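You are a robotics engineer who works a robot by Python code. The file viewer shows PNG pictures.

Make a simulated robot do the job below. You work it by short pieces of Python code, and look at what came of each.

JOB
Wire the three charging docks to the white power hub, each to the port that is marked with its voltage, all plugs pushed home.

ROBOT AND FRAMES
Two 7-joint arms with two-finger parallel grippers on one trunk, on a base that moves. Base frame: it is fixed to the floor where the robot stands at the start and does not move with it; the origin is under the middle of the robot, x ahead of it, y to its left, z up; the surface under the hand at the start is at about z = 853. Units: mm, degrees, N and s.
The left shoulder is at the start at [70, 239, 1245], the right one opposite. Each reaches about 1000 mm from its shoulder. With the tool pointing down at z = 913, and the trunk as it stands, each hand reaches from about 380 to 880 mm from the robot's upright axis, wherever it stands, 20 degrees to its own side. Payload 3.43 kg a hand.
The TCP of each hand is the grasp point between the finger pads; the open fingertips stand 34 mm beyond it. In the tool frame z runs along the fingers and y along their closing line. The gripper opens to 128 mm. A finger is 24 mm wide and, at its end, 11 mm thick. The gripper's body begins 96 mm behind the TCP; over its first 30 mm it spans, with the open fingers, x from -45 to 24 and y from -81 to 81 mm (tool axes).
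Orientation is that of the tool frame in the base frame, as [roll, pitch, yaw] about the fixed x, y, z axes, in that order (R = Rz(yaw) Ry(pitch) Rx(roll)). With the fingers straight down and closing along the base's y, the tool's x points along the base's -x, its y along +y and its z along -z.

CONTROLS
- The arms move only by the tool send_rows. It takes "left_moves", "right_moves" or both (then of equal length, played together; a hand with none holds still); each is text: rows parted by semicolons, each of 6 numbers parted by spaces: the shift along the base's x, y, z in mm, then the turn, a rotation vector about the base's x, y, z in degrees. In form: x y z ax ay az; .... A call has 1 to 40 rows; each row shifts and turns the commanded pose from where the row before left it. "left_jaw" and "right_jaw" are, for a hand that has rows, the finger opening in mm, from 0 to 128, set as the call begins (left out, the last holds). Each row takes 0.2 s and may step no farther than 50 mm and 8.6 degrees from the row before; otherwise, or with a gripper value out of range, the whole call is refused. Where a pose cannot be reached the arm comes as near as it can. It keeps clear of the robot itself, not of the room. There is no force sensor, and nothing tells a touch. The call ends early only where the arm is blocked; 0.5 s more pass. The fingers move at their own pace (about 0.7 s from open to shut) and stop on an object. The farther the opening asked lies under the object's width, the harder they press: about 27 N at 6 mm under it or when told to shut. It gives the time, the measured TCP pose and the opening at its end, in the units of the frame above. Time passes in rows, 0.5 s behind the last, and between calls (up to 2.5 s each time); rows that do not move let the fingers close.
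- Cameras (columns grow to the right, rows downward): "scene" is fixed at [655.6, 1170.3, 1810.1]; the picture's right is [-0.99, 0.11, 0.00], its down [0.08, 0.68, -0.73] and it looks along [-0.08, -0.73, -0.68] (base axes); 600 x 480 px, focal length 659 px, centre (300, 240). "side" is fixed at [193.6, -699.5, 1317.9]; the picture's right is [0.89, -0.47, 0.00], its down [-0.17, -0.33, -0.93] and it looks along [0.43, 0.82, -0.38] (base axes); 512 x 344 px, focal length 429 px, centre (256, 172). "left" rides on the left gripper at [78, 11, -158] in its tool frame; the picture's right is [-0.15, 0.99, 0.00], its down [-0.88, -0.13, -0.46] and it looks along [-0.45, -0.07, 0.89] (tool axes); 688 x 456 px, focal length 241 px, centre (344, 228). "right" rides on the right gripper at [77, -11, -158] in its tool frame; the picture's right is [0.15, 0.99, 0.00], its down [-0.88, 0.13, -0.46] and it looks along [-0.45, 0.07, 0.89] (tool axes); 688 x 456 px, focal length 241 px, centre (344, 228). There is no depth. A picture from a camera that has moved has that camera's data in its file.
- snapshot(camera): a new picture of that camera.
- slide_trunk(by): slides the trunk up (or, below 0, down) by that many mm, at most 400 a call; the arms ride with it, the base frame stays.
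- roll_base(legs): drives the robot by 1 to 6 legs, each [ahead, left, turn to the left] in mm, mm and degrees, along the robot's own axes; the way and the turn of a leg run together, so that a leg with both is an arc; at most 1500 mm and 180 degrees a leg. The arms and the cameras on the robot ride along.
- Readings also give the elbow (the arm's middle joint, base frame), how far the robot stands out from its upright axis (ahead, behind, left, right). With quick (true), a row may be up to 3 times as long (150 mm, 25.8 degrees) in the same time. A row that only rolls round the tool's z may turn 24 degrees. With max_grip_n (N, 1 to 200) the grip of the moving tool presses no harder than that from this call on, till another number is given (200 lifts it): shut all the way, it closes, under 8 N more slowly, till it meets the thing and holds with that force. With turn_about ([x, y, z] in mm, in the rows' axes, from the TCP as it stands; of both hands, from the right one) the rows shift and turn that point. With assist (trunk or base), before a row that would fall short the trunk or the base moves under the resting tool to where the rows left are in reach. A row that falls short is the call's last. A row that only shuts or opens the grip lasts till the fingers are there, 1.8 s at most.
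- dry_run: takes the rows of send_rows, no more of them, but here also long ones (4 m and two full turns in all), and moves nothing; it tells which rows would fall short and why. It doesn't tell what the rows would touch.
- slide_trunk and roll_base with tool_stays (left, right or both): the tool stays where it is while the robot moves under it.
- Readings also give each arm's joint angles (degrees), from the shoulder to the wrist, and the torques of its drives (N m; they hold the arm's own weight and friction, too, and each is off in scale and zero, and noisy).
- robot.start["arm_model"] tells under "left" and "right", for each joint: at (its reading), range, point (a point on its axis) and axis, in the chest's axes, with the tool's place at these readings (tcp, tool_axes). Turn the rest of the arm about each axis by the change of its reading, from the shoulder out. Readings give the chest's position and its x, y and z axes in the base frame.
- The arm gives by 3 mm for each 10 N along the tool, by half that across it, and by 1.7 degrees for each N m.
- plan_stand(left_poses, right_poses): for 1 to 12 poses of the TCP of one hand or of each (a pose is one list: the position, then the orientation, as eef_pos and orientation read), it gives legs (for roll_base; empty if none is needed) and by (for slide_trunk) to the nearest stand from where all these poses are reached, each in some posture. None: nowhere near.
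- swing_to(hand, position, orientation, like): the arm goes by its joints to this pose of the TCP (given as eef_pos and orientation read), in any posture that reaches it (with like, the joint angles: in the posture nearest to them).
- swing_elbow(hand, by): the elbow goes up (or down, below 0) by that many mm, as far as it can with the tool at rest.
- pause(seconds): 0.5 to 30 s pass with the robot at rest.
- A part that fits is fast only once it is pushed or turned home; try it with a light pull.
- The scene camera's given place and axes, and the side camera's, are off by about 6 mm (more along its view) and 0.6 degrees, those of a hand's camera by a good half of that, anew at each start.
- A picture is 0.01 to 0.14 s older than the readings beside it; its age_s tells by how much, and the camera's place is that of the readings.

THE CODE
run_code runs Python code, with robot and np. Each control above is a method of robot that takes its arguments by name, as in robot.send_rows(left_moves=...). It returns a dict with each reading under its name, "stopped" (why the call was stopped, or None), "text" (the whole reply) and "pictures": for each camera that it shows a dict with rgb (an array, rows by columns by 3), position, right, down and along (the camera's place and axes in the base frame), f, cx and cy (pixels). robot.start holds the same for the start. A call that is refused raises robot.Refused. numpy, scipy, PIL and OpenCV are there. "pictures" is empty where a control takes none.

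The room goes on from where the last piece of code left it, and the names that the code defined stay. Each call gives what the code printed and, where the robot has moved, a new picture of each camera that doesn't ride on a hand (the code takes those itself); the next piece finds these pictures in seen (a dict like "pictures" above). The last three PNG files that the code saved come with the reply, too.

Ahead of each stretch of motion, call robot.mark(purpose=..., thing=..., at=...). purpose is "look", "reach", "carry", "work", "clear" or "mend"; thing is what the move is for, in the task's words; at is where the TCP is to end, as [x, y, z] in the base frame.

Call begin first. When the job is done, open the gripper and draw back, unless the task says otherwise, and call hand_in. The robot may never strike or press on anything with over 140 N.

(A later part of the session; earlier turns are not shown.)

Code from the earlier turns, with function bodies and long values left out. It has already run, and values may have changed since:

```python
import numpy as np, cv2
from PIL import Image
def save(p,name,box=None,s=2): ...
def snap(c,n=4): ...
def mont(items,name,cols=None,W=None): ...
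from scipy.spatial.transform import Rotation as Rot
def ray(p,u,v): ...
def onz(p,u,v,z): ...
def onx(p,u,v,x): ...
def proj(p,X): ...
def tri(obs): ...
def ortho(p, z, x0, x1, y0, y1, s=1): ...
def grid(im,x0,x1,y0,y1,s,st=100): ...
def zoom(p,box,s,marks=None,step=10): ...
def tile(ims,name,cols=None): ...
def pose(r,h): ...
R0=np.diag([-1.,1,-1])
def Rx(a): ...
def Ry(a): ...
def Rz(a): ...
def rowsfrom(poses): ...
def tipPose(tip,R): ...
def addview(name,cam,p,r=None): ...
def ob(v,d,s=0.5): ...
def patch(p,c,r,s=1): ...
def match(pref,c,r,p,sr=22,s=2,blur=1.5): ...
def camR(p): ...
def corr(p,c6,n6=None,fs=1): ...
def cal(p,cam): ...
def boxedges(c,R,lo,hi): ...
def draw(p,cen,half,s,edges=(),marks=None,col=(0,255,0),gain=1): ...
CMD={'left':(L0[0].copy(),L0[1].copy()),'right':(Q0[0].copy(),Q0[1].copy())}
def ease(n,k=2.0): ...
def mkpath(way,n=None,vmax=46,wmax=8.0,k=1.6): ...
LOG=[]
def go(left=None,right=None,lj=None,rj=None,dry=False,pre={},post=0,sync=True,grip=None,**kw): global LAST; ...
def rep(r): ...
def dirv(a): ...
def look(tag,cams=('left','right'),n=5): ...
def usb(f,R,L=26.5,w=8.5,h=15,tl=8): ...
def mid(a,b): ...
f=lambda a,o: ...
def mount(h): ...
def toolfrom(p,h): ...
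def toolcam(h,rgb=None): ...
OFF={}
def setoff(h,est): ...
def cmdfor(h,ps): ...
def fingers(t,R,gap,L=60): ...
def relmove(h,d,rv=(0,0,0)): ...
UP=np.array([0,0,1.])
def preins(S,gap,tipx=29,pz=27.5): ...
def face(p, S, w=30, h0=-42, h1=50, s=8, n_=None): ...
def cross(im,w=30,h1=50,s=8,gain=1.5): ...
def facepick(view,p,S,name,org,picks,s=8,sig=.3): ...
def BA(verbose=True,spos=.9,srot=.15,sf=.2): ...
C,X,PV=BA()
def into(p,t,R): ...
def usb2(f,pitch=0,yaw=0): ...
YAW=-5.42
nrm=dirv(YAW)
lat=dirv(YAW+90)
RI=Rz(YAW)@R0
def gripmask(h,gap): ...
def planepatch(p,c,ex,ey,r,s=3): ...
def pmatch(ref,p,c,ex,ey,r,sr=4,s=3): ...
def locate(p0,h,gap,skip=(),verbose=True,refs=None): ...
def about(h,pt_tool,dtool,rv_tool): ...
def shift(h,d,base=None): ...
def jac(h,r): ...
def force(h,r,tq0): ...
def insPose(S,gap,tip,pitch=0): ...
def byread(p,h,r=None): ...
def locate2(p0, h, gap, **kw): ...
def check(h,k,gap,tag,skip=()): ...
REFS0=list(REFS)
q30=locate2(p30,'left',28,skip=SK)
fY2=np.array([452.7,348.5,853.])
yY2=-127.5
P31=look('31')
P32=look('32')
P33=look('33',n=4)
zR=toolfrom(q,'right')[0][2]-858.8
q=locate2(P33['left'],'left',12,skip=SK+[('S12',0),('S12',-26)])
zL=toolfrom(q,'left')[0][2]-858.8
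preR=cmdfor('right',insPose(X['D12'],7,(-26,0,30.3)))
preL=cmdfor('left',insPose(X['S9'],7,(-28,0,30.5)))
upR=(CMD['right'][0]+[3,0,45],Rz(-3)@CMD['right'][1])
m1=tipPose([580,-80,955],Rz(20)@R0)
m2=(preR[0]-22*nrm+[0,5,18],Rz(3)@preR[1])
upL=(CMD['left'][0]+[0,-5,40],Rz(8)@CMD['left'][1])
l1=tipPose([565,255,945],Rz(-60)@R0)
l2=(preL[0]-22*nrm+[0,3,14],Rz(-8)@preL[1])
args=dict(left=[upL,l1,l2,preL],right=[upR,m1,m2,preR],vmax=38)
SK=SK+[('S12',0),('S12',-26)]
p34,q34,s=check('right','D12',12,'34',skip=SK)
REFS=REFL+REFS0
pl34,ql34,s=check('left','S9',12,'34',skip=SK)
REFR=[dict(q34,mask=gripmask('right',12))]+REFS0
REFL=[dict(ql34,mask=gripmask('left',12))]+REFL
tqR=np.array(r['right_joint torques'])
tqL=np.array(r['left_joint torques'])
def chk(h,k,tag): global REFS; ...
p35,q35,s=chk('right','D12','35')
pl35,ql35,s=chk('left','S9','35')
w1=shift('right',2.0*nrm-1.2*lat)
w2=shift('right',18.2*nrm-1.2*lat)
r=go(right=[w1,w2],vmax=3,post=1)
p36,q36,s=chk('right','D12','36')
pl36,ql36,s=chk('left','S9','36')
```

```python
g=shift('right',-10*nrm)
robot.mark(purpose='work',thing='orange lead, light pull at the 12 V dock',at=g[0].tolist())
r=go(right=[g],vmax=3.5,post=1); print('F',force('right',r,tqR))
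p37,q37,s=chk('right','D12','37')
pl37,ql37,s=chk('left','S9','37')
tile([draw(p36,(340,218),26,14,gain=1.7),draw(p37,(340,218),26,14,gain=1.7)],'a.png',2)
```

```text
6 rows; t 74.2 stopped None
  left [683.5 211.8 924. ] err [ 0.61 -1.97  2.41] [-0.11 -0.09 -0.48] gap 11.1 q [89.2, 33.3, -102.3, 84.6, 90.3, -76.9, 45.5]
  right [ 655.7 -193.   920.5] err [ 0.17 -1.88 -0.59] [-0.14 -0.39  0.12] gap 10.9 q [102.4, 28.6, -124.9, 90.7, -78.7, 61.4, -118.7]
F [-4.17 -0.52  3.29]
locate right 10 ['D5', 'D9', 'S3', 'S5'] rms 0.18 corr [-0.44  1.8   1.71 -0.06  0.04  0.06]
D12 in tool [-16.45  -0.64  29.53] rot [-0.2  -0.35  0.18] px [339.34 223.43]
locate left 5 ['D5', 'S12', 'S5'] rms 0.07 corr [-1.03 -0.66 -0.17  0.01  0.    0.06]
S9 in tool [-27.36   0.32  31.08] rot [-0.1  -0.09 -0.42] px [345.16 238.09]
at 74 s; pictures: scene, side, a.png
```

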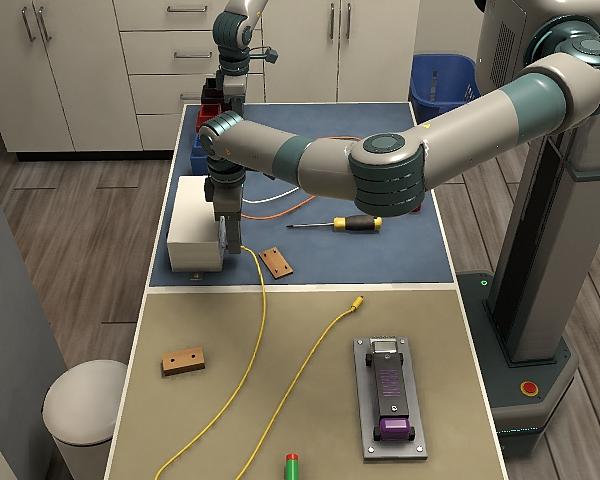

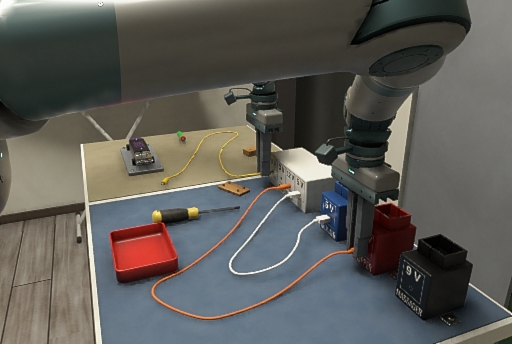

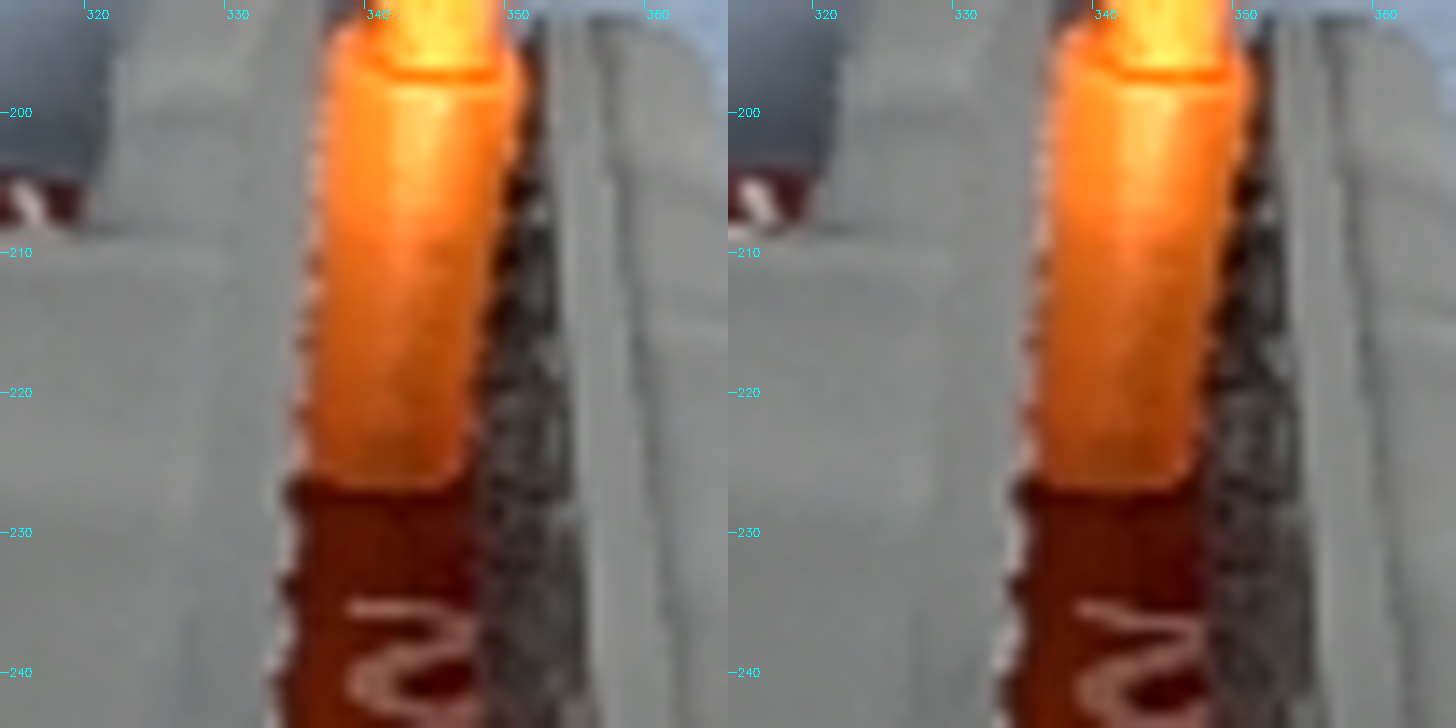

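```python
robot.mark(purpose='clear',thing='orange lead, plug in the 12 V dock',at=CMD['right'][0].tolist())
r=go(right=[],rj=30)
w2=shift('left',18.3*nrm+.2*lat)
robot.mark(purpose='work',thing='yellow lead, plug into the 9 V port of the hub',at=w2[0].tolist())
r=go(left=[w2],vmax=3,post=1); print('F',force('left',r,tqL))
pl38,ql38,s=chk('left','S9','38')
tile([draw(pl37,(341,222),28,13,gain=1.7),draw(pl38,(341,222),28,13,gain=1.7)],'a.png',2)
```

```text
1 rows; t 75.0 stopped None
  left [682.7 212.1 923. ] err [-0.19 -1.67  1.41] [-0.    0.   -0.38] gap 11.1 q [89.1, 33.3, -102.3, 84.5, 90.3, -77.0, 45.4]
  right [ 654.2 -192.3  922.4] err [-1.33 -1.18  1.31] [-0.07  0.31  0.12] gap 30.1 q [102.3, 28.6, -124.7, 90.4, -78.0, 61.8, -119.2]
9 rows; t 76.8 stopped None
  left [693.5 211.  924.8] err [-7.63 -1.24  3.21] [-0.07  1.31 -0.48] gap 11.1 q [88.6, 31.3, -101.7, 79.5, 92.0, -78.3, 42.1]
  right [ 653.1 -193.3  923.6] err [-2.43 -2.18  2.51] [-0.07  0.31  0.12] gap 30.1 q [102.2, 28.5, -124.6, 90.1, -77.9, 61.9, -119.5]
F [20.53  1.21 -2.77]
locate left 5 ['S12', 'S3', 'S5'] rms 0.03 corr [-0.92 -0.75 -0.25  0.01  0.01 -0.03]
S9 in tool [-17.99   0.25  31.35] rot [-0.06  1.32 -0.5 ] px [343.53 228.59]
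at 77 s; pictures: scene, side, a.png
```

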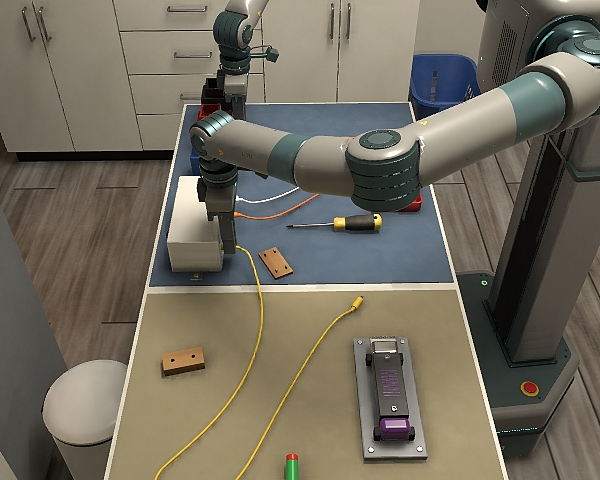

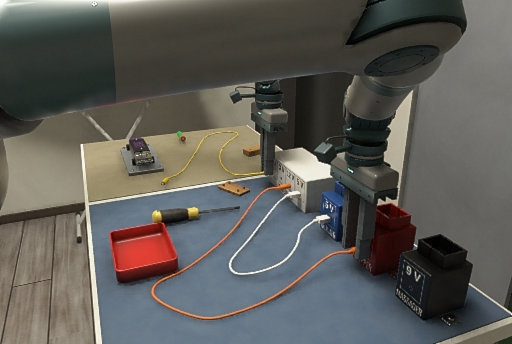

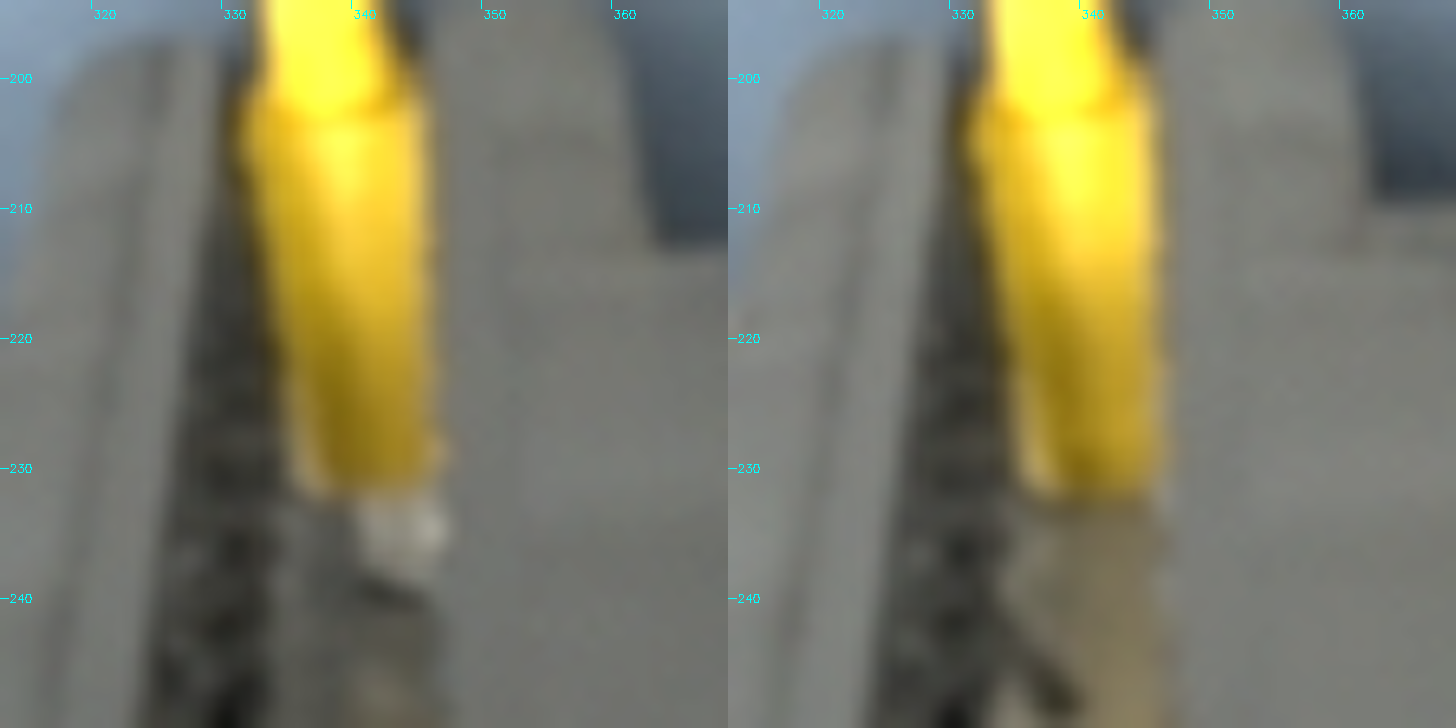

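```python
g=shift('left',-10.2*nrm)
robot.mark(purpose='work',thing='yellow lead, light pull at the hub',at=g[0].tolist())
r=go(left=[g],vmax=3.5,post=1); print('F',force('left',r,tqL))
pl39,ql39,s=chk('left','S9','39')
gY2=tipPose(fY2-17*dirv(yY2)+[0,0,2.5],Rz(yY2)@R0)
hi1=tipPose([480,250,1020],Rz(-110)@R0); hi2=tipPose([520,0,1130],Rz(-80)@R0); hi3=tipPose([580,-280,1100],Rz(-30)@R0)
fin=insPose(X['D9'],-15,(-28,0,30.5))
park=tipPose([430,-470,1100],RI)
def dry(**W):
    n=max(len(w) for w in W.values())
    a={h+'_moves':rowsfrom([CMD[h]]+w+[w[-1]]*(n-len(w))) for h,w in W.items()}
    print(robot.dry_run(**a)['text'])
dry(left=[shift('left',[0,0,50]),shift('left',[0,0,50],gY2),gY2,hi1,hi2,hi3,insPose(X['D9'],20,(-28,0,30.5)),fin],right=[shift('right',[0,0,50]),park])
parkL=tipPose([520,600,1150],RI)
dry(right=[shift('right',[0,0,80]),tipPose([520,80,960],Rz(-70)@R0),shift('left',[0,0,50],gY2),gY2,hi1,hi2,hi3,insPose(X['D9'],20,(-28,0,30.5)),fin],left=[shift('left',[0,0,50]),parkL])
b=(380,900,150,800)
Image.fromarray(grid(ortho(cal(snap('scene'),'scene'),858,*b,1.6),*b,1.6)).save('b.png')
```

```text
6 rows; t 78.1 stopped None
  left [691.8 211.6 923.9] err [ 0.83 -1.61  2.31] [-0.21 -0.08 -0.58] gap 11.1 q [88.7, 32.5, -101.6, 82.1, 90.5, -77.3, 43.8]
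  right [ 654.5 -193.3  922.3] err [-1.03 -2.18  1.21] [-0.06  0.41  0.12] gap 30.1 q [102.3, 28.6, -124.7, 90.4, -78.0, 61.9, -119.2]
F [-1.29  3.23 -0.83]
locate left 6 ['D5', 'S12', 'S3', 'S5'] rms 0.04 corr [-0.17 -1.22  0.25  0.    0.01  0.1 ]
S9 in tool [-18.18   0.22  31.38] rot [-0.21 -0.07 -0.48] px [343.53 228.78]
left hand would fall short: row 6, 7, 8 (row 6: joint 2 at its end (1 is at the shoulder); short by 12.0 mm and 2.0 degrees; no clear posture reaches the last pose from here; it does with the base 141.0 mm ahead and -141.0 to the left; with assist the robot looks for a place from which the rows are in reach)
right hand would fall short: row 3, 4, 5 (row 3: joint 2 at its end (1 is at the shoulder); short by 64.0 mm and 12.0 degrees; another posture of the arm reaches the last pose; with assist the robot looks for a place from which the rows are in reach)
at 78 s; pictures: scene, side, b.png
```

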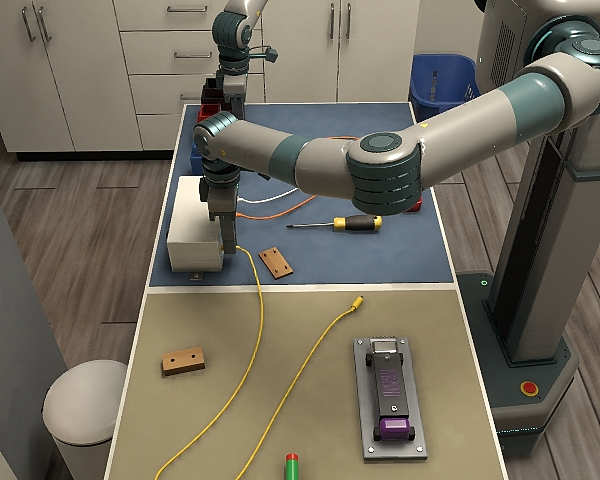

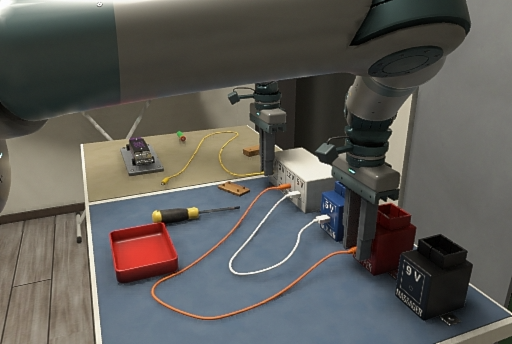

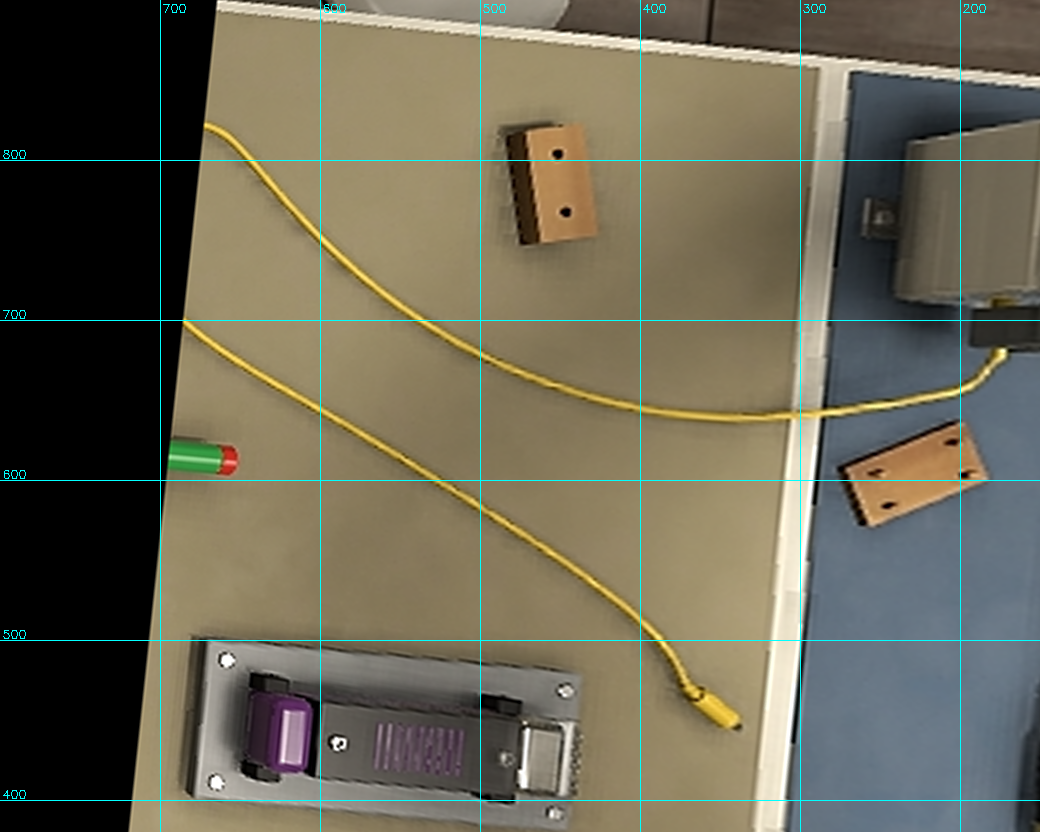

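```python
r=go(left=[shift('left',-1.3*nrm)],post=1); print('F',force('left',r,tqL))
pl40,ql40,s=chk('left','S9','40')
assert s[0]>-18.6
robot.mark(purpose='clear',thing='yellow lead, plug in the hub',at=CMD['left'][0].tolist())
r=go(left=[],lj=28)
sd,sc=PV['side0'],PV['scene0']
for a,b_ in (((371,206),(219.3,116.5)),((390.5,218.5),(220.5,103.7)),((411.5,215),(201.5,103.7)),((391,203),(199.3,116.7))):
    P_,e=tri([(sd,*a),(sc,*b_)]); print(P_,(P_-X['D12'])@nrm,(P_-X['D12'])@lat,e)
def insR(S,gap,tip,roll,pitch=0):
    R=Rz(YAW)@Rx(-roll)@R0@Rot.from_rotvec([0,-pitch,0],degrees=True).as_matrix(); return (S-gap*nrm-R@np.array(tip,float),R)
for roll in(10,15,20,25):
    hi3=tipPose([560,-270,1090],Rz(-30)@Rx(-roll-5)@R0)
    print(roll,end=' ')
    dry(left=[shift('left',[0,0,50]),shift('left',[0,0,50],gY2),gY2,hi1,hi2,hi3,insR(X['D9'],20,(-28,0,30.5),roll),insR(X['D9'],-22,(-28,0,30.5),roll)],right=[shift('right',[0,0,50]),park])
```

```text
2 rows; t 78.7 stopped None
  left [691.5 211.7 923.7] err [ 1.82 -1.63  2.11] [-0.35 -0.47 -0.58] gap 11.1 q [88.7, 32.8, -101.6, 82.8, 90.1, -76.9, 44.1]
  right [ 654.4 -193.4  922.1] err [-1.13 -2.28  1.01] [-0.06  0.41  0.12] gap 30.1 q [102.4, 28.6, -124.7, 90.5, -78.1, 61.8, -119.1]
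F [-5.73  5.08  0.19]
locate left 6 ['D5', 'S12', 'S3', 'S5'] rms 0.06 corr [-0.18 -1.18  0.37 -0.01  0.01  0.01]
S9 in tool [-18.28   0.2   31.43] rot [-0.36 -0.46 -0.57] px [343.52 228.86]
1 rows; t 79.6 stopped None
  left [688.9 215.  921.7] err [-0.78  1.67  0.11] [ 0.21  0.08 -0.18] gap 28.1 q [88.7, 32.7, -101.8, 82.6, 90.2, -77.4, 44.5]
  right [ 654.4 -191.6  921.2] err [-1.13 -0.48  0.11] [-0.06  0.41  0.12] gap 30.1 q [102.3, 28.6, -124.7, 90.5, -78.1, 61.8, -119.2]
[ 703.01 -167.3   959.27] 28.629874436608162 28.979800835346325 [array([-0.2,  0.1]), array([-0.1, -0.1])]
[ 698.94 -221.77  960.17] 29.722398182899433 -25.62792735854299 [array([-0.1,  0. ]), array([-0., -0.])]
[ 743.91 -227.42  958.94] 75.03296259524404 -27.008414443819785 [array([ 0.3, -0.2]), array([0.2, 0.2])]
[ 748.88 -172.25  957.66] 74.76228421621488 28.38771708831689 [array([ 0.4, -0.3]), array([0.3, 0.3])]
10 left hand would fall short: row 7, 8 (row 7: joint 2 at its end (1 is at the shoulder); short by 38.0 mm and 5.0 degrees; no clear posture reaches the last pose from here; it does with the base 200.0 mm ahead and 0.0 to the left; it does with the tool turned by [-3.0, -29.0, 5.0] degrees about the base axes; with assist the robot looks for a place from which the rows are in reach)
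15 left hand would fall short: row 8 (row 8: joint 2 at its end (1 is at the shoulder); short by 34.0 mm and 0.0 degrees; no clear posture reaches the last pose from here; it does with the base 71.0 mm ahead and -71.0 to the left and the trunk moved by 150.0; with assist the robot looks for a place from which the rows are in reach)
20 left hand would fall short: row 8 (row 8: joint 2 at its end (1 is at the shoulder); short by 7.0 mm and 0.0 degrees; no clear posture reaches the last pose from here; it does with the base 71.0 mm ahead and -71.0 to the left and the trunk moved by 150.0; with assist the robot looks for a place from which the rows are in reach)
25 every row is in reach
at 80 s; pictures: scene, side
```

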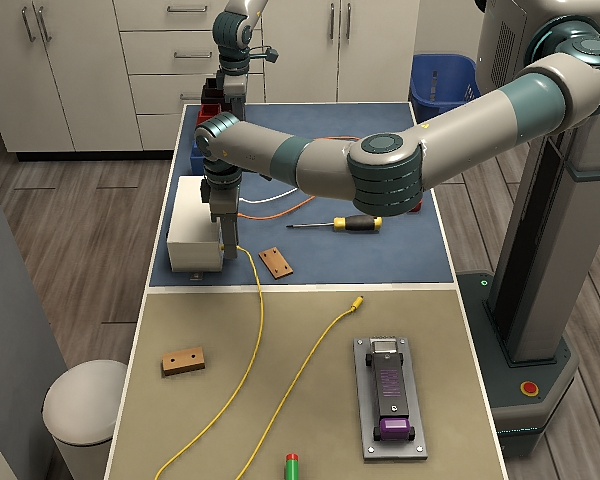

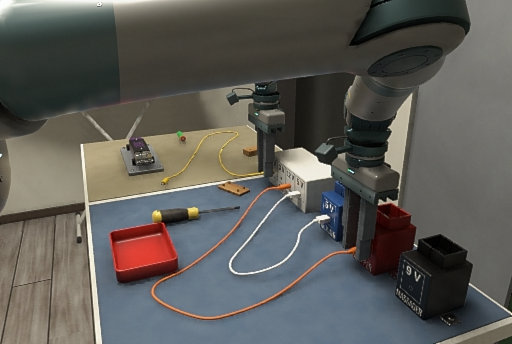

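```python
qY=byread(P31['left'],'left',LOG[[i for i,(c,rr) in enumerate(LOG) if rr['time_s']==62.1][0]][1])
print('Y2 rear',onz(qY,295.5,198,864.8),'Y1 rear',onz(qY,337.3,193.2,864.8),'Y1 front',onz(qY,341.3,219.3,864.8))
OFF['left']=(np.array([0.3,-1.,2.8]),Rx(-.4))
gY2c=cmdfor('left',tipPose(fY2-17.5*dirv(yY2)+[0,0,2.5],Rz(yY2)@R0)); hY2=shift('left',[0,0,35],gY2c)
upL=shift('left',[-8,0,45]); midL=tipPose([570,295,950],Rz(-70)@R0)
upR=shift('right',[-8,0,45]); park=tipPose([385,-320,1150],RI)
hi1=tipPose([480,270,1010],Rz(-112)@R0); hi2=tipPose([505,20,1140],Rz(-88)@Rx(-5)@R0); hi3=tipPose([530,-290,1110],Rz(-45)@Rx(-28)@R0)
dry(left=[upL,midL,hY2,gY2c,hi1,hi2,hi3,insR(X['D9'],30,(-28,0,30.5),26),insR(X['D9']-6*lat,-22,(-28,0,30.5),26)],right=[upR,park])
args=dict(left=[upL,midL,hY2,gY2c],right=[upR,park])
assert 'every row' in go(dry=True,**args)['text']
robot.mark(purpose='reach',thing='yellow lead, plug for the 9 V dock',at=gY2c[0].tolist())
r=go(post=1,**args)
p41=snap('left')
tile([draw(p41,(338,210),40,10,gain=1.2),draw(P32['left'],(338,210),40,10,gain=1.2)],'a.png',2)
```

```text
Y2 rear [468.53 367.37 864.8 ] Y1 rear [497.15 342.53 864.8 ] Y1 front [480.48 322.6  864.8 ]
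every row is in reach
19 rows: every row is in reach
20 rows; t 83.9 stopped None
  left [462.4 364.  889.6] err [-0.65  0.62  2.9 ] [-0.4 -0.   0. ] gap 28.1 q [87.5, 66.8, -108.4, 123.7, 77.2, -73.5, -68.7]
  right [ 383.6 -319.9 1184.2] err [-1.4  0.1  0.2] [-0.1   0.01  0.12] gap 30.1 q [144.3, 64.0, -120.6, 134.7, -61.1, 89.1, -110.4]
at 84 s; pictures: scene, side, a.png
```

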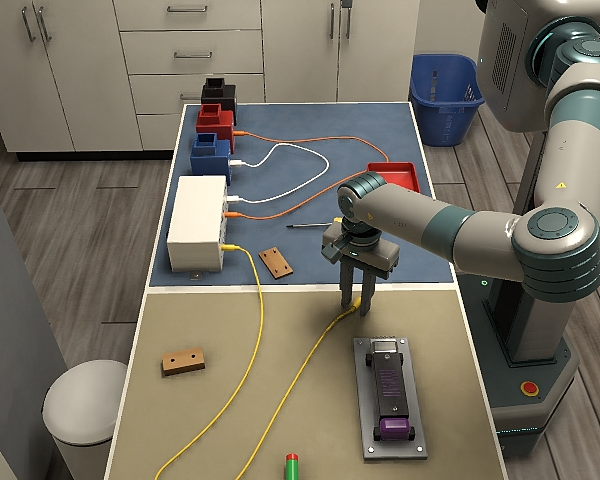

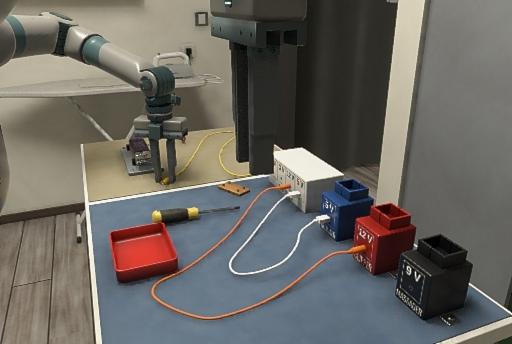

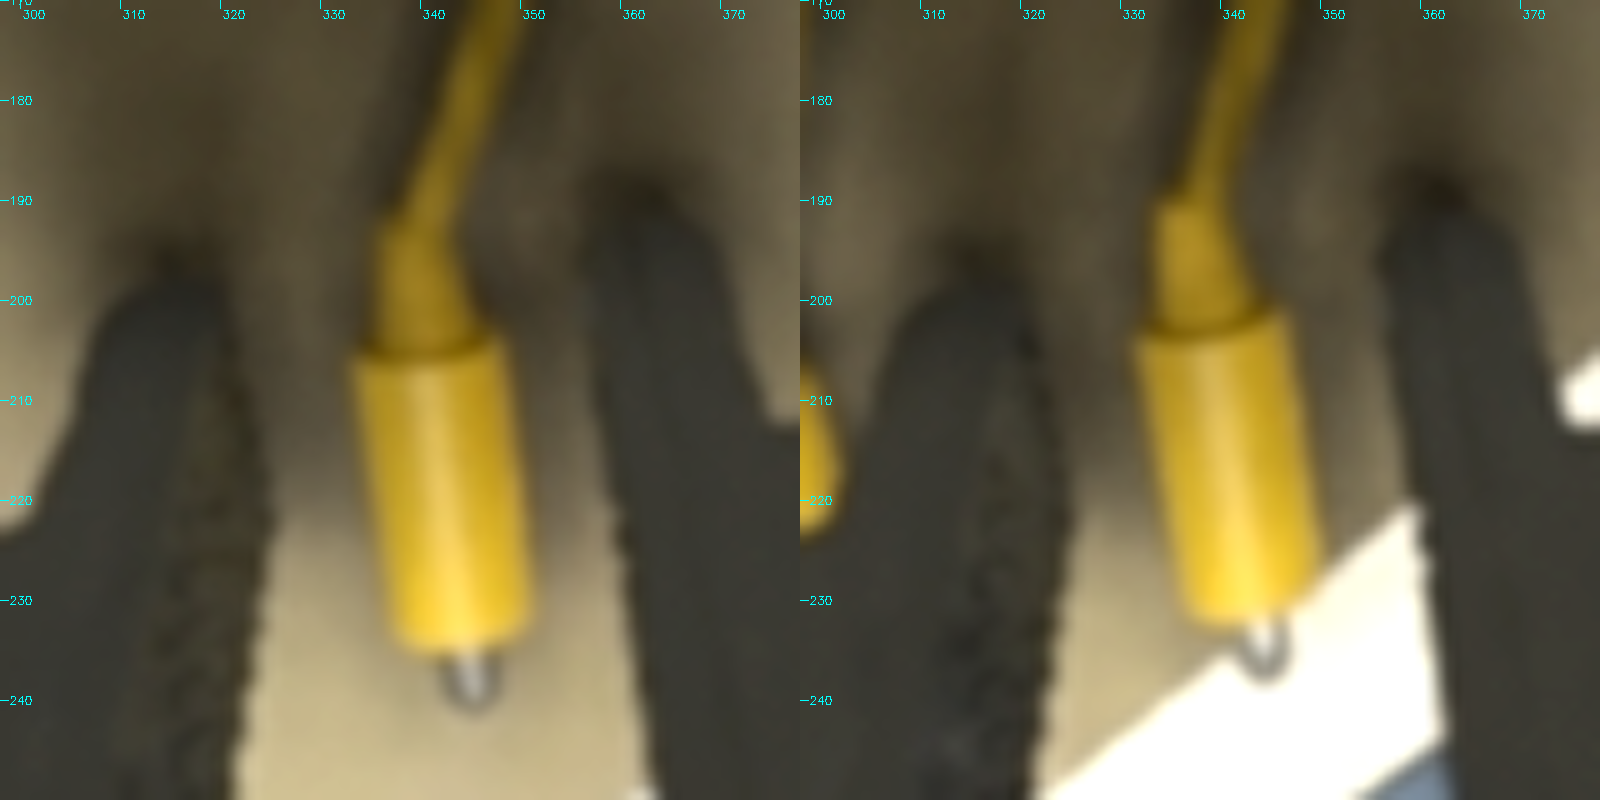

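```python
r=go(left=[],lj=0)
assert 10<r['left_finger_gap']<12.5
p42=snap('left',4)
up=(CMD['left'][0]+[2,-6,50],Rz(2)@CMD['left'][1])
hi1=tipPose([480,280,1030],Rz(-112)@R0); hi2=tipPose([500,30,1160],Rz(-90)@Rx(-5)@R0); hi3=tipPose([520,-280,1140],Rz(-50)@Rx(-26)@R0)
args=dict(left=[up,hi1,hi2,hi3],vmax=38)
assert 'every row' in go(dry=True,**args)['text']
robot.mark(purpose='carry',thing='yellow lead, plug to the 9 V dock',at=insR(X['D9'],8,(-30,0,31.6),26)[0].tolist())
r=go(post=1,**args)
p43=snap('left',3); pr43=snap('right',3)
tile([draw(p42,(340,220),32,12,gain=1.3),draw(p43,(340,220),32,12,gain=1.3)],'a.png',2)
save(p43,'l.png',s=1.5); save(pr43,'r.png',s=1.5)
```

```text
1 rows; t 84.4 stopped None
  left [462.3 364.2 889.5] err [-0.75  0.82  2.8 ] [-0.48  0.06  0.  ] gap 11.0 q [87.5, 66.8, -108.4, 123.7, 77.2, -73.5, -68.8]
  right [ 383.5 -320.  1184.2] err [-1.5  0.   0.2] [-0.09  0.11  0.12] gap 30.1 q [144.2, 64.0, -120.6, 134.7, -61.1, 89.2, -110.5]
23 rows: every row is in reach
24 rows; t 90.5 stopped None
  left [ 531.7 -272.7 1171. ] err [ 0.28 -2.28  0.44] [-0.28  0.02 -0.1 ] gap 11.0 q [105.3, -14.2, -92.0, 55.9, 129.7, -84.2, 19.6]
  right [ 384.3 -323.1 1185.1] err [-0.7 -3.1  1.1] [0.01 0.1  0.12] gap 30.1 q [144.1, 63.9, -120.6, 135.1, -61.2, 88.8, -110.0]
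at 90 s; pictures: scene, side, a.png, l.png, r.png
```

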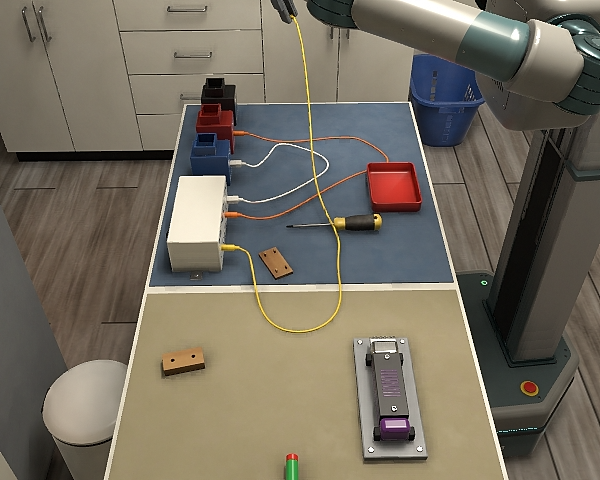

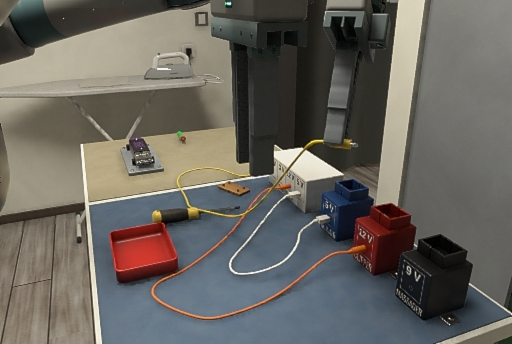

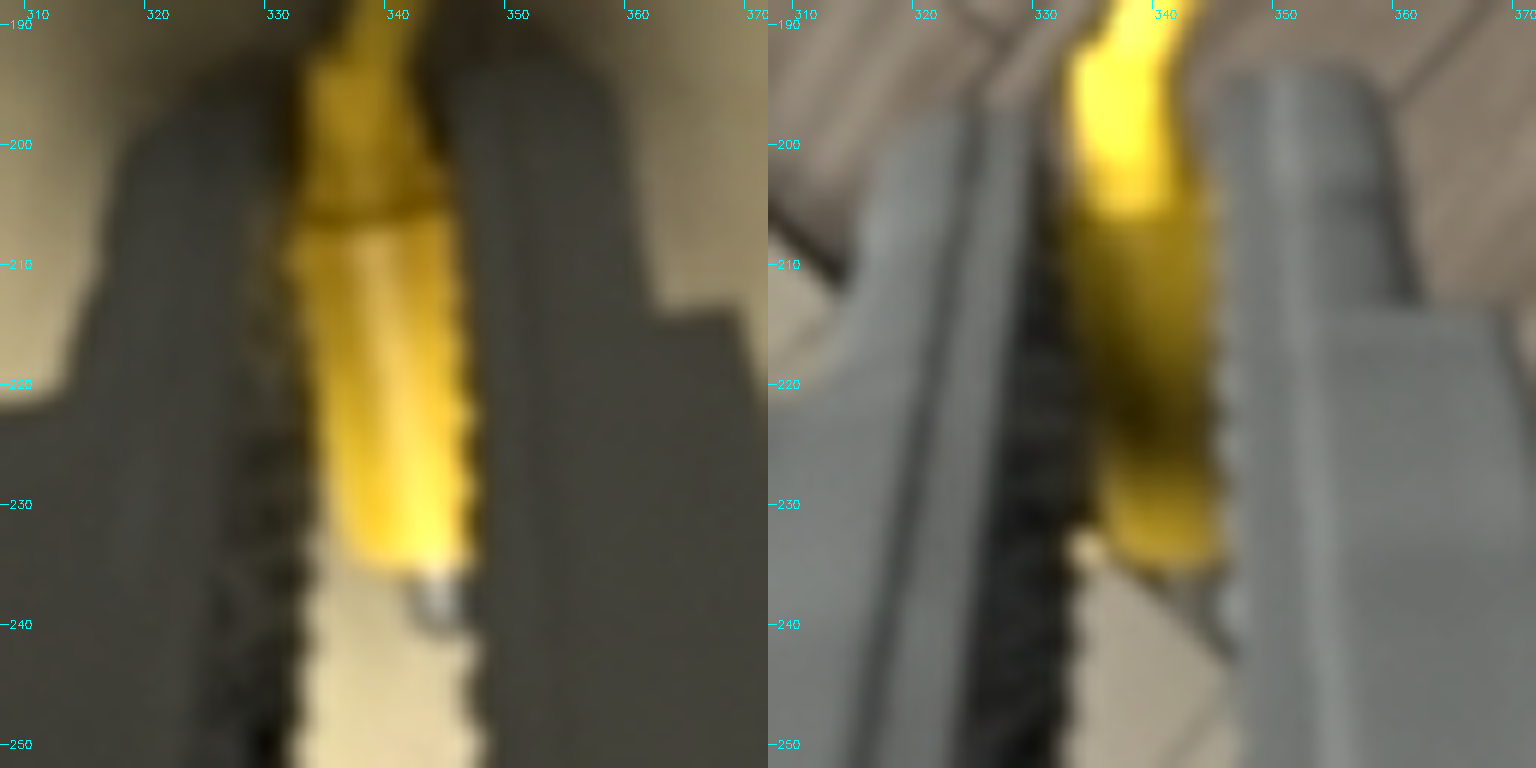

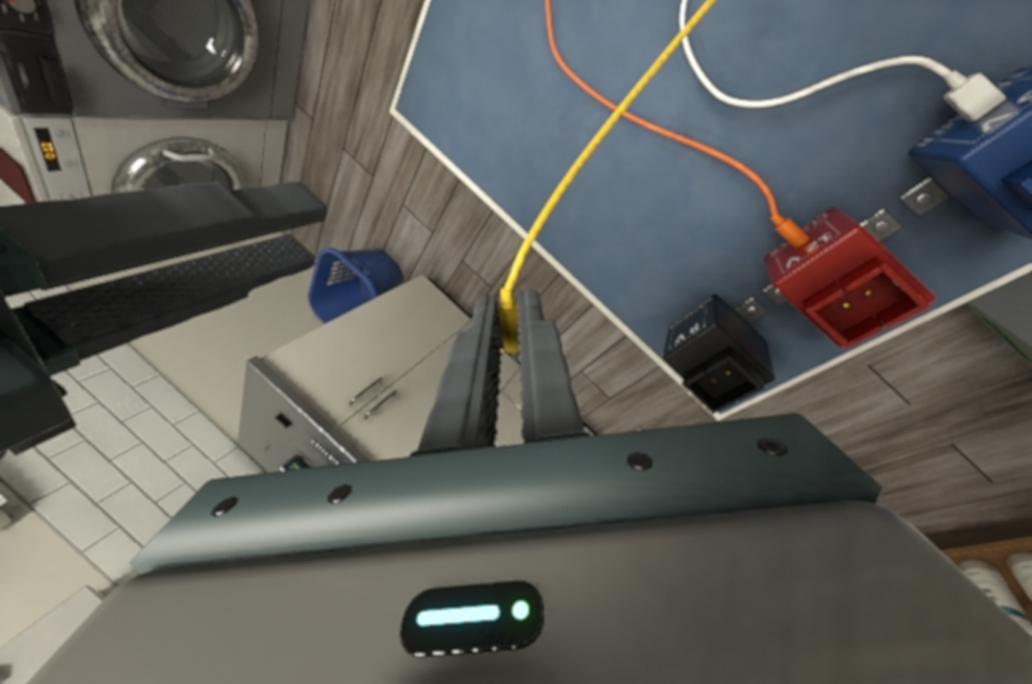

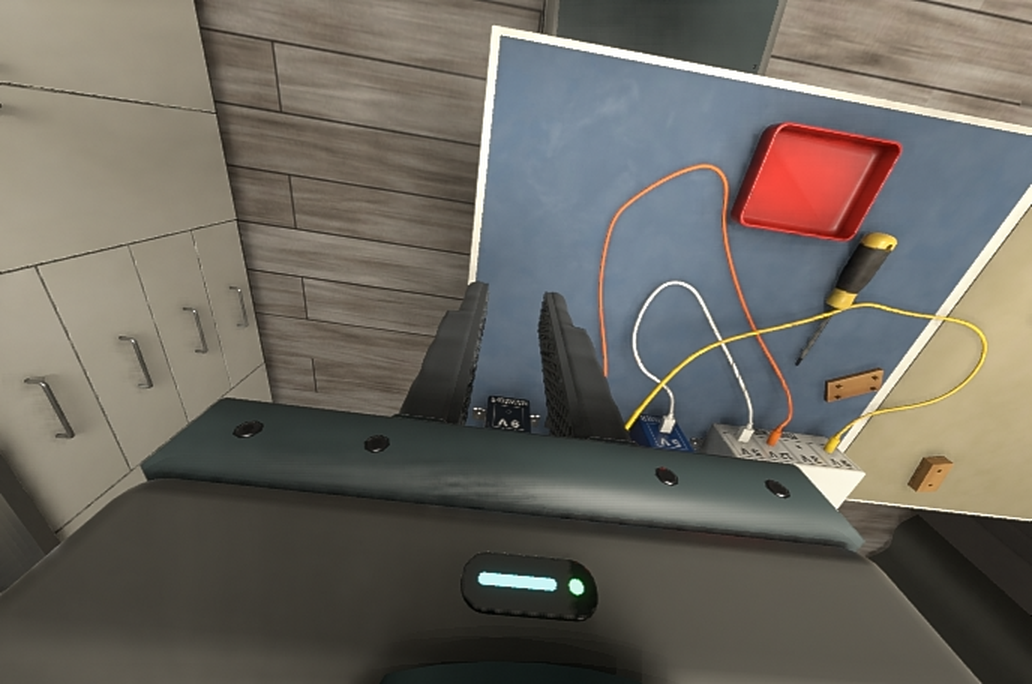

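```python
print(onz(toolcam('left'),344.5,241.3,31.6),onz(toolcam('left'),341.5,235.2,25.6))
OFF['left']=(np.array([0,-1.8,.8]),np.eye(3))
pre=cmdfor('left',insR(X['D9'],8,(-30.5,0,31.6),26))
m=(pre[0]-32*nrm+[0,3,45],Rz(-7)@pre[1])
args=dict(left=[m,pre],vmax=34)
assert 'every row' in go(dry=True,**args)['text']
r=go(post=1,**args)
REFL=[dict(q30,mask=gripmask('left',28))]+REFL
SK=SK+[('D12',0),('D12',-26),('S9',0),('S9',-26)]
p44,q44,s=chk('left','D9','44')
sd44=cal(snap('side',6),'side'); pr44=snap('right')
tile([draw(p44,(342,228),32,12,gain=1.8),draw(sd44,X['D9'],24,16,gain=1.8)],'a.png',2)
save(p44,'l.png',s=1.5); save(pr44,'r.png',s=1.5)
```

```text
[-30.81  -0.77  31.6 ] [-21.06  -1.97  25.6 ]
10 rows: every row is in reach
11 rows; t 92.9 stopped None
  left [ 622.  -297.7  921.7] err [-0.95  0.04  1.3 ] [ 0.07 -0.31 -0.08] gap 11.0 q [89.1, -15.9, -111.9, 53.2, 117.9, -49.8, 54.1]
  right [ 384.3 -322.8 1185.2] err [-0.7 -2.8  1.2] [-0.09  0.11  0.12] gap 30.1 q [144.1, 63.9, -120.6, 135.2, -61.3, 88.8, -109.9]
no features
D9 in tool [-39.49  -1.26  32.97] rot [-25.81   2.17  -0.15] px [345.32 248.77]
at 93 s; pictures: scene, side, a.png, l.png, r.png
```

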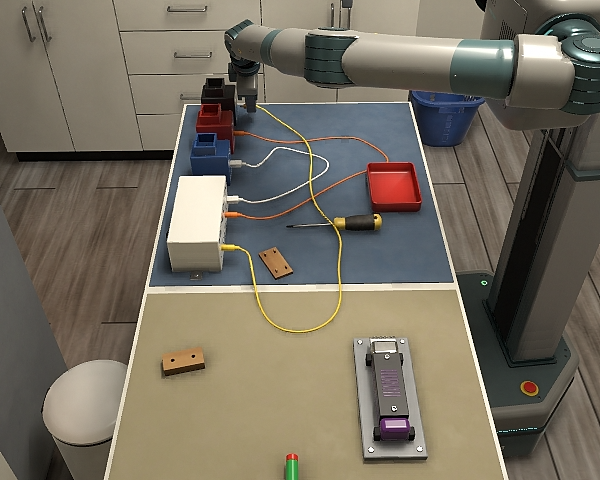

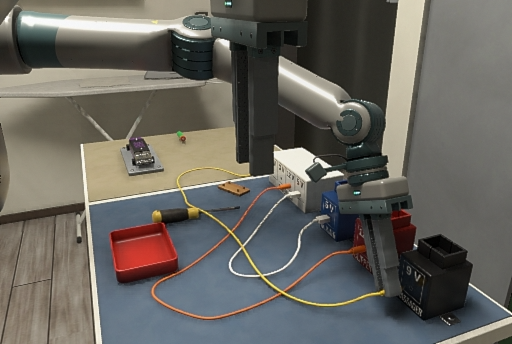

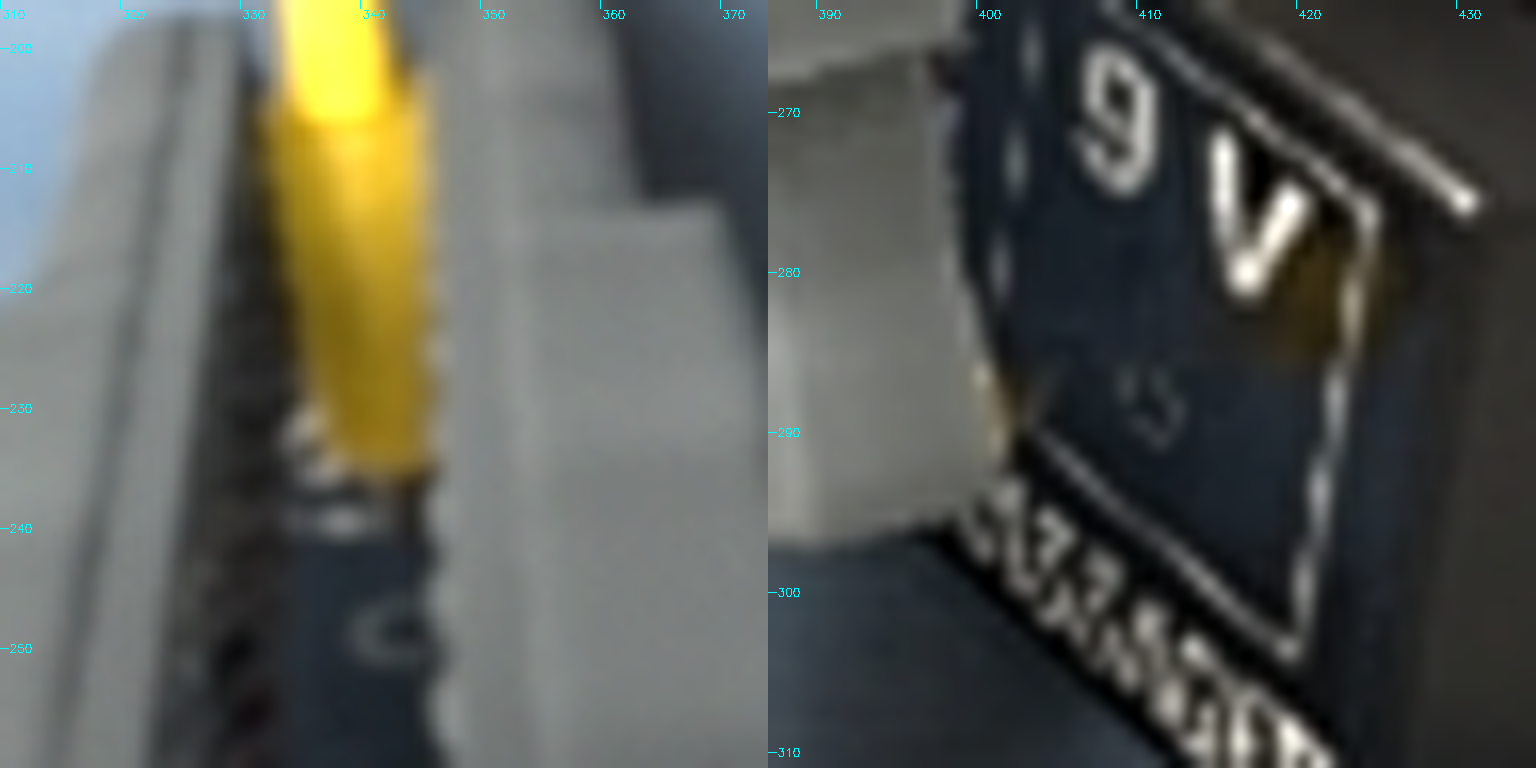

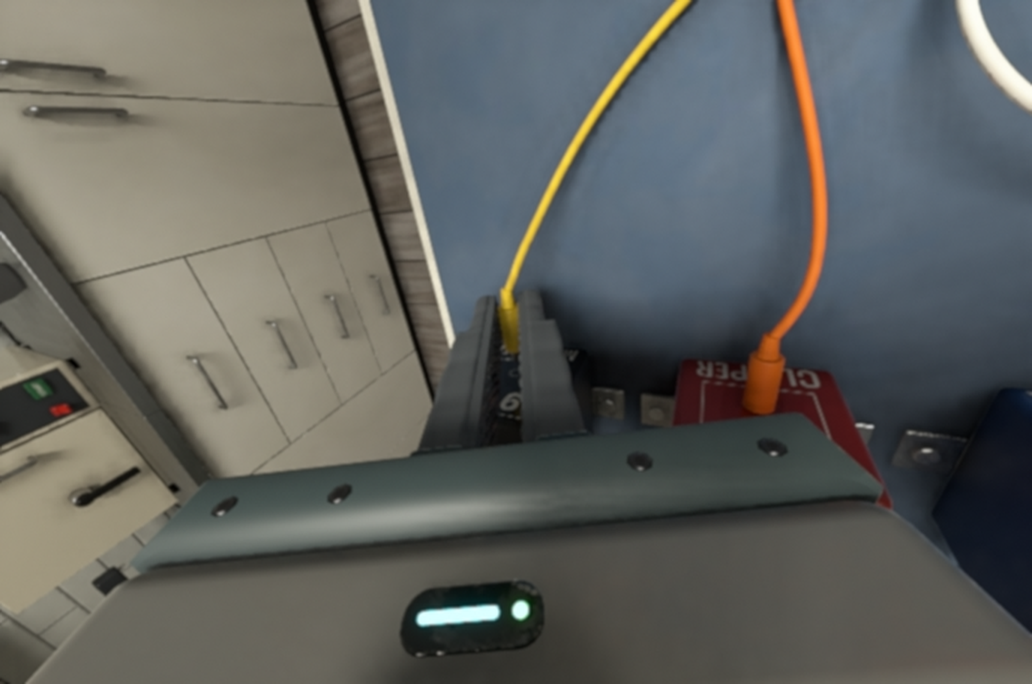

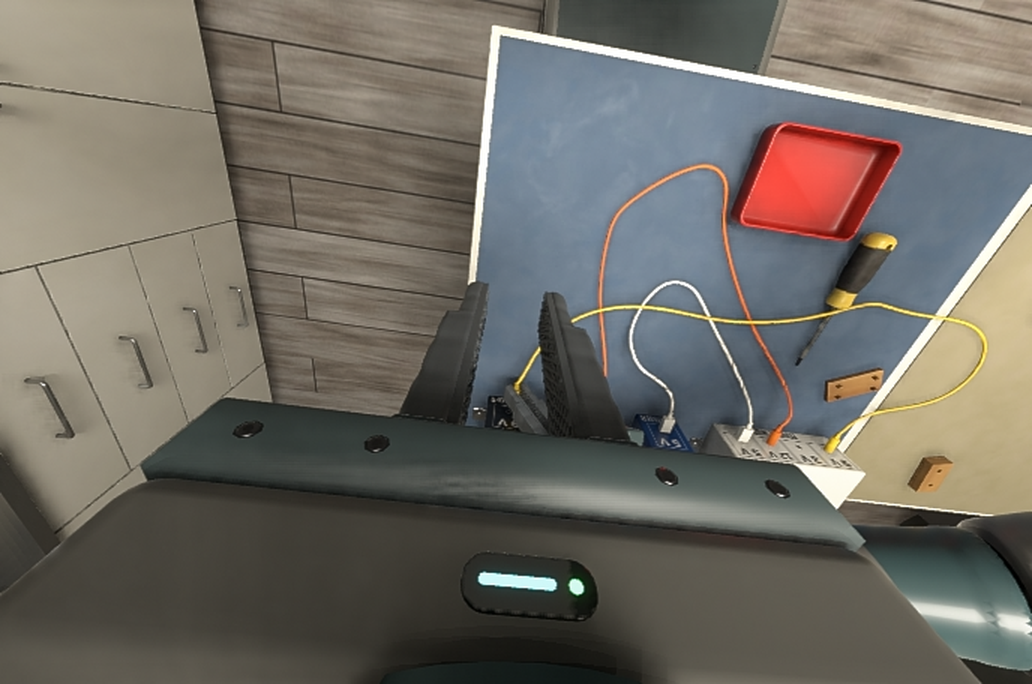

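```python
tile([cross(face(q44,X['D9']),gain=2.2),cross(face(q44,X['D12'],w=30)),cross(face(REFS0[2],X['D12'])),cross(face(q34,X['D9']),gain=2.2)],'a.png',4)
t44,R44=toolfrom(q44,'left')
E=fingers(t44,R44,12.3,45)+[(t44+R44@[15,0,31.6],t44+R44@[-30.8,0,31.6])]
mk=np.array([X['D9']]+[X['D9']+a*lat+z*UP for a in(-22.65,22.65) for z in(38.16,-14.17)])
tile([draw(sd44,(400,280),36,11,E,marks=mk,gain=1.6),draw(sd44,(400,280),36,11,gain=1.6)],'b.png',2)
```

```text
at 93 s; pictures: a.png, b.png
```

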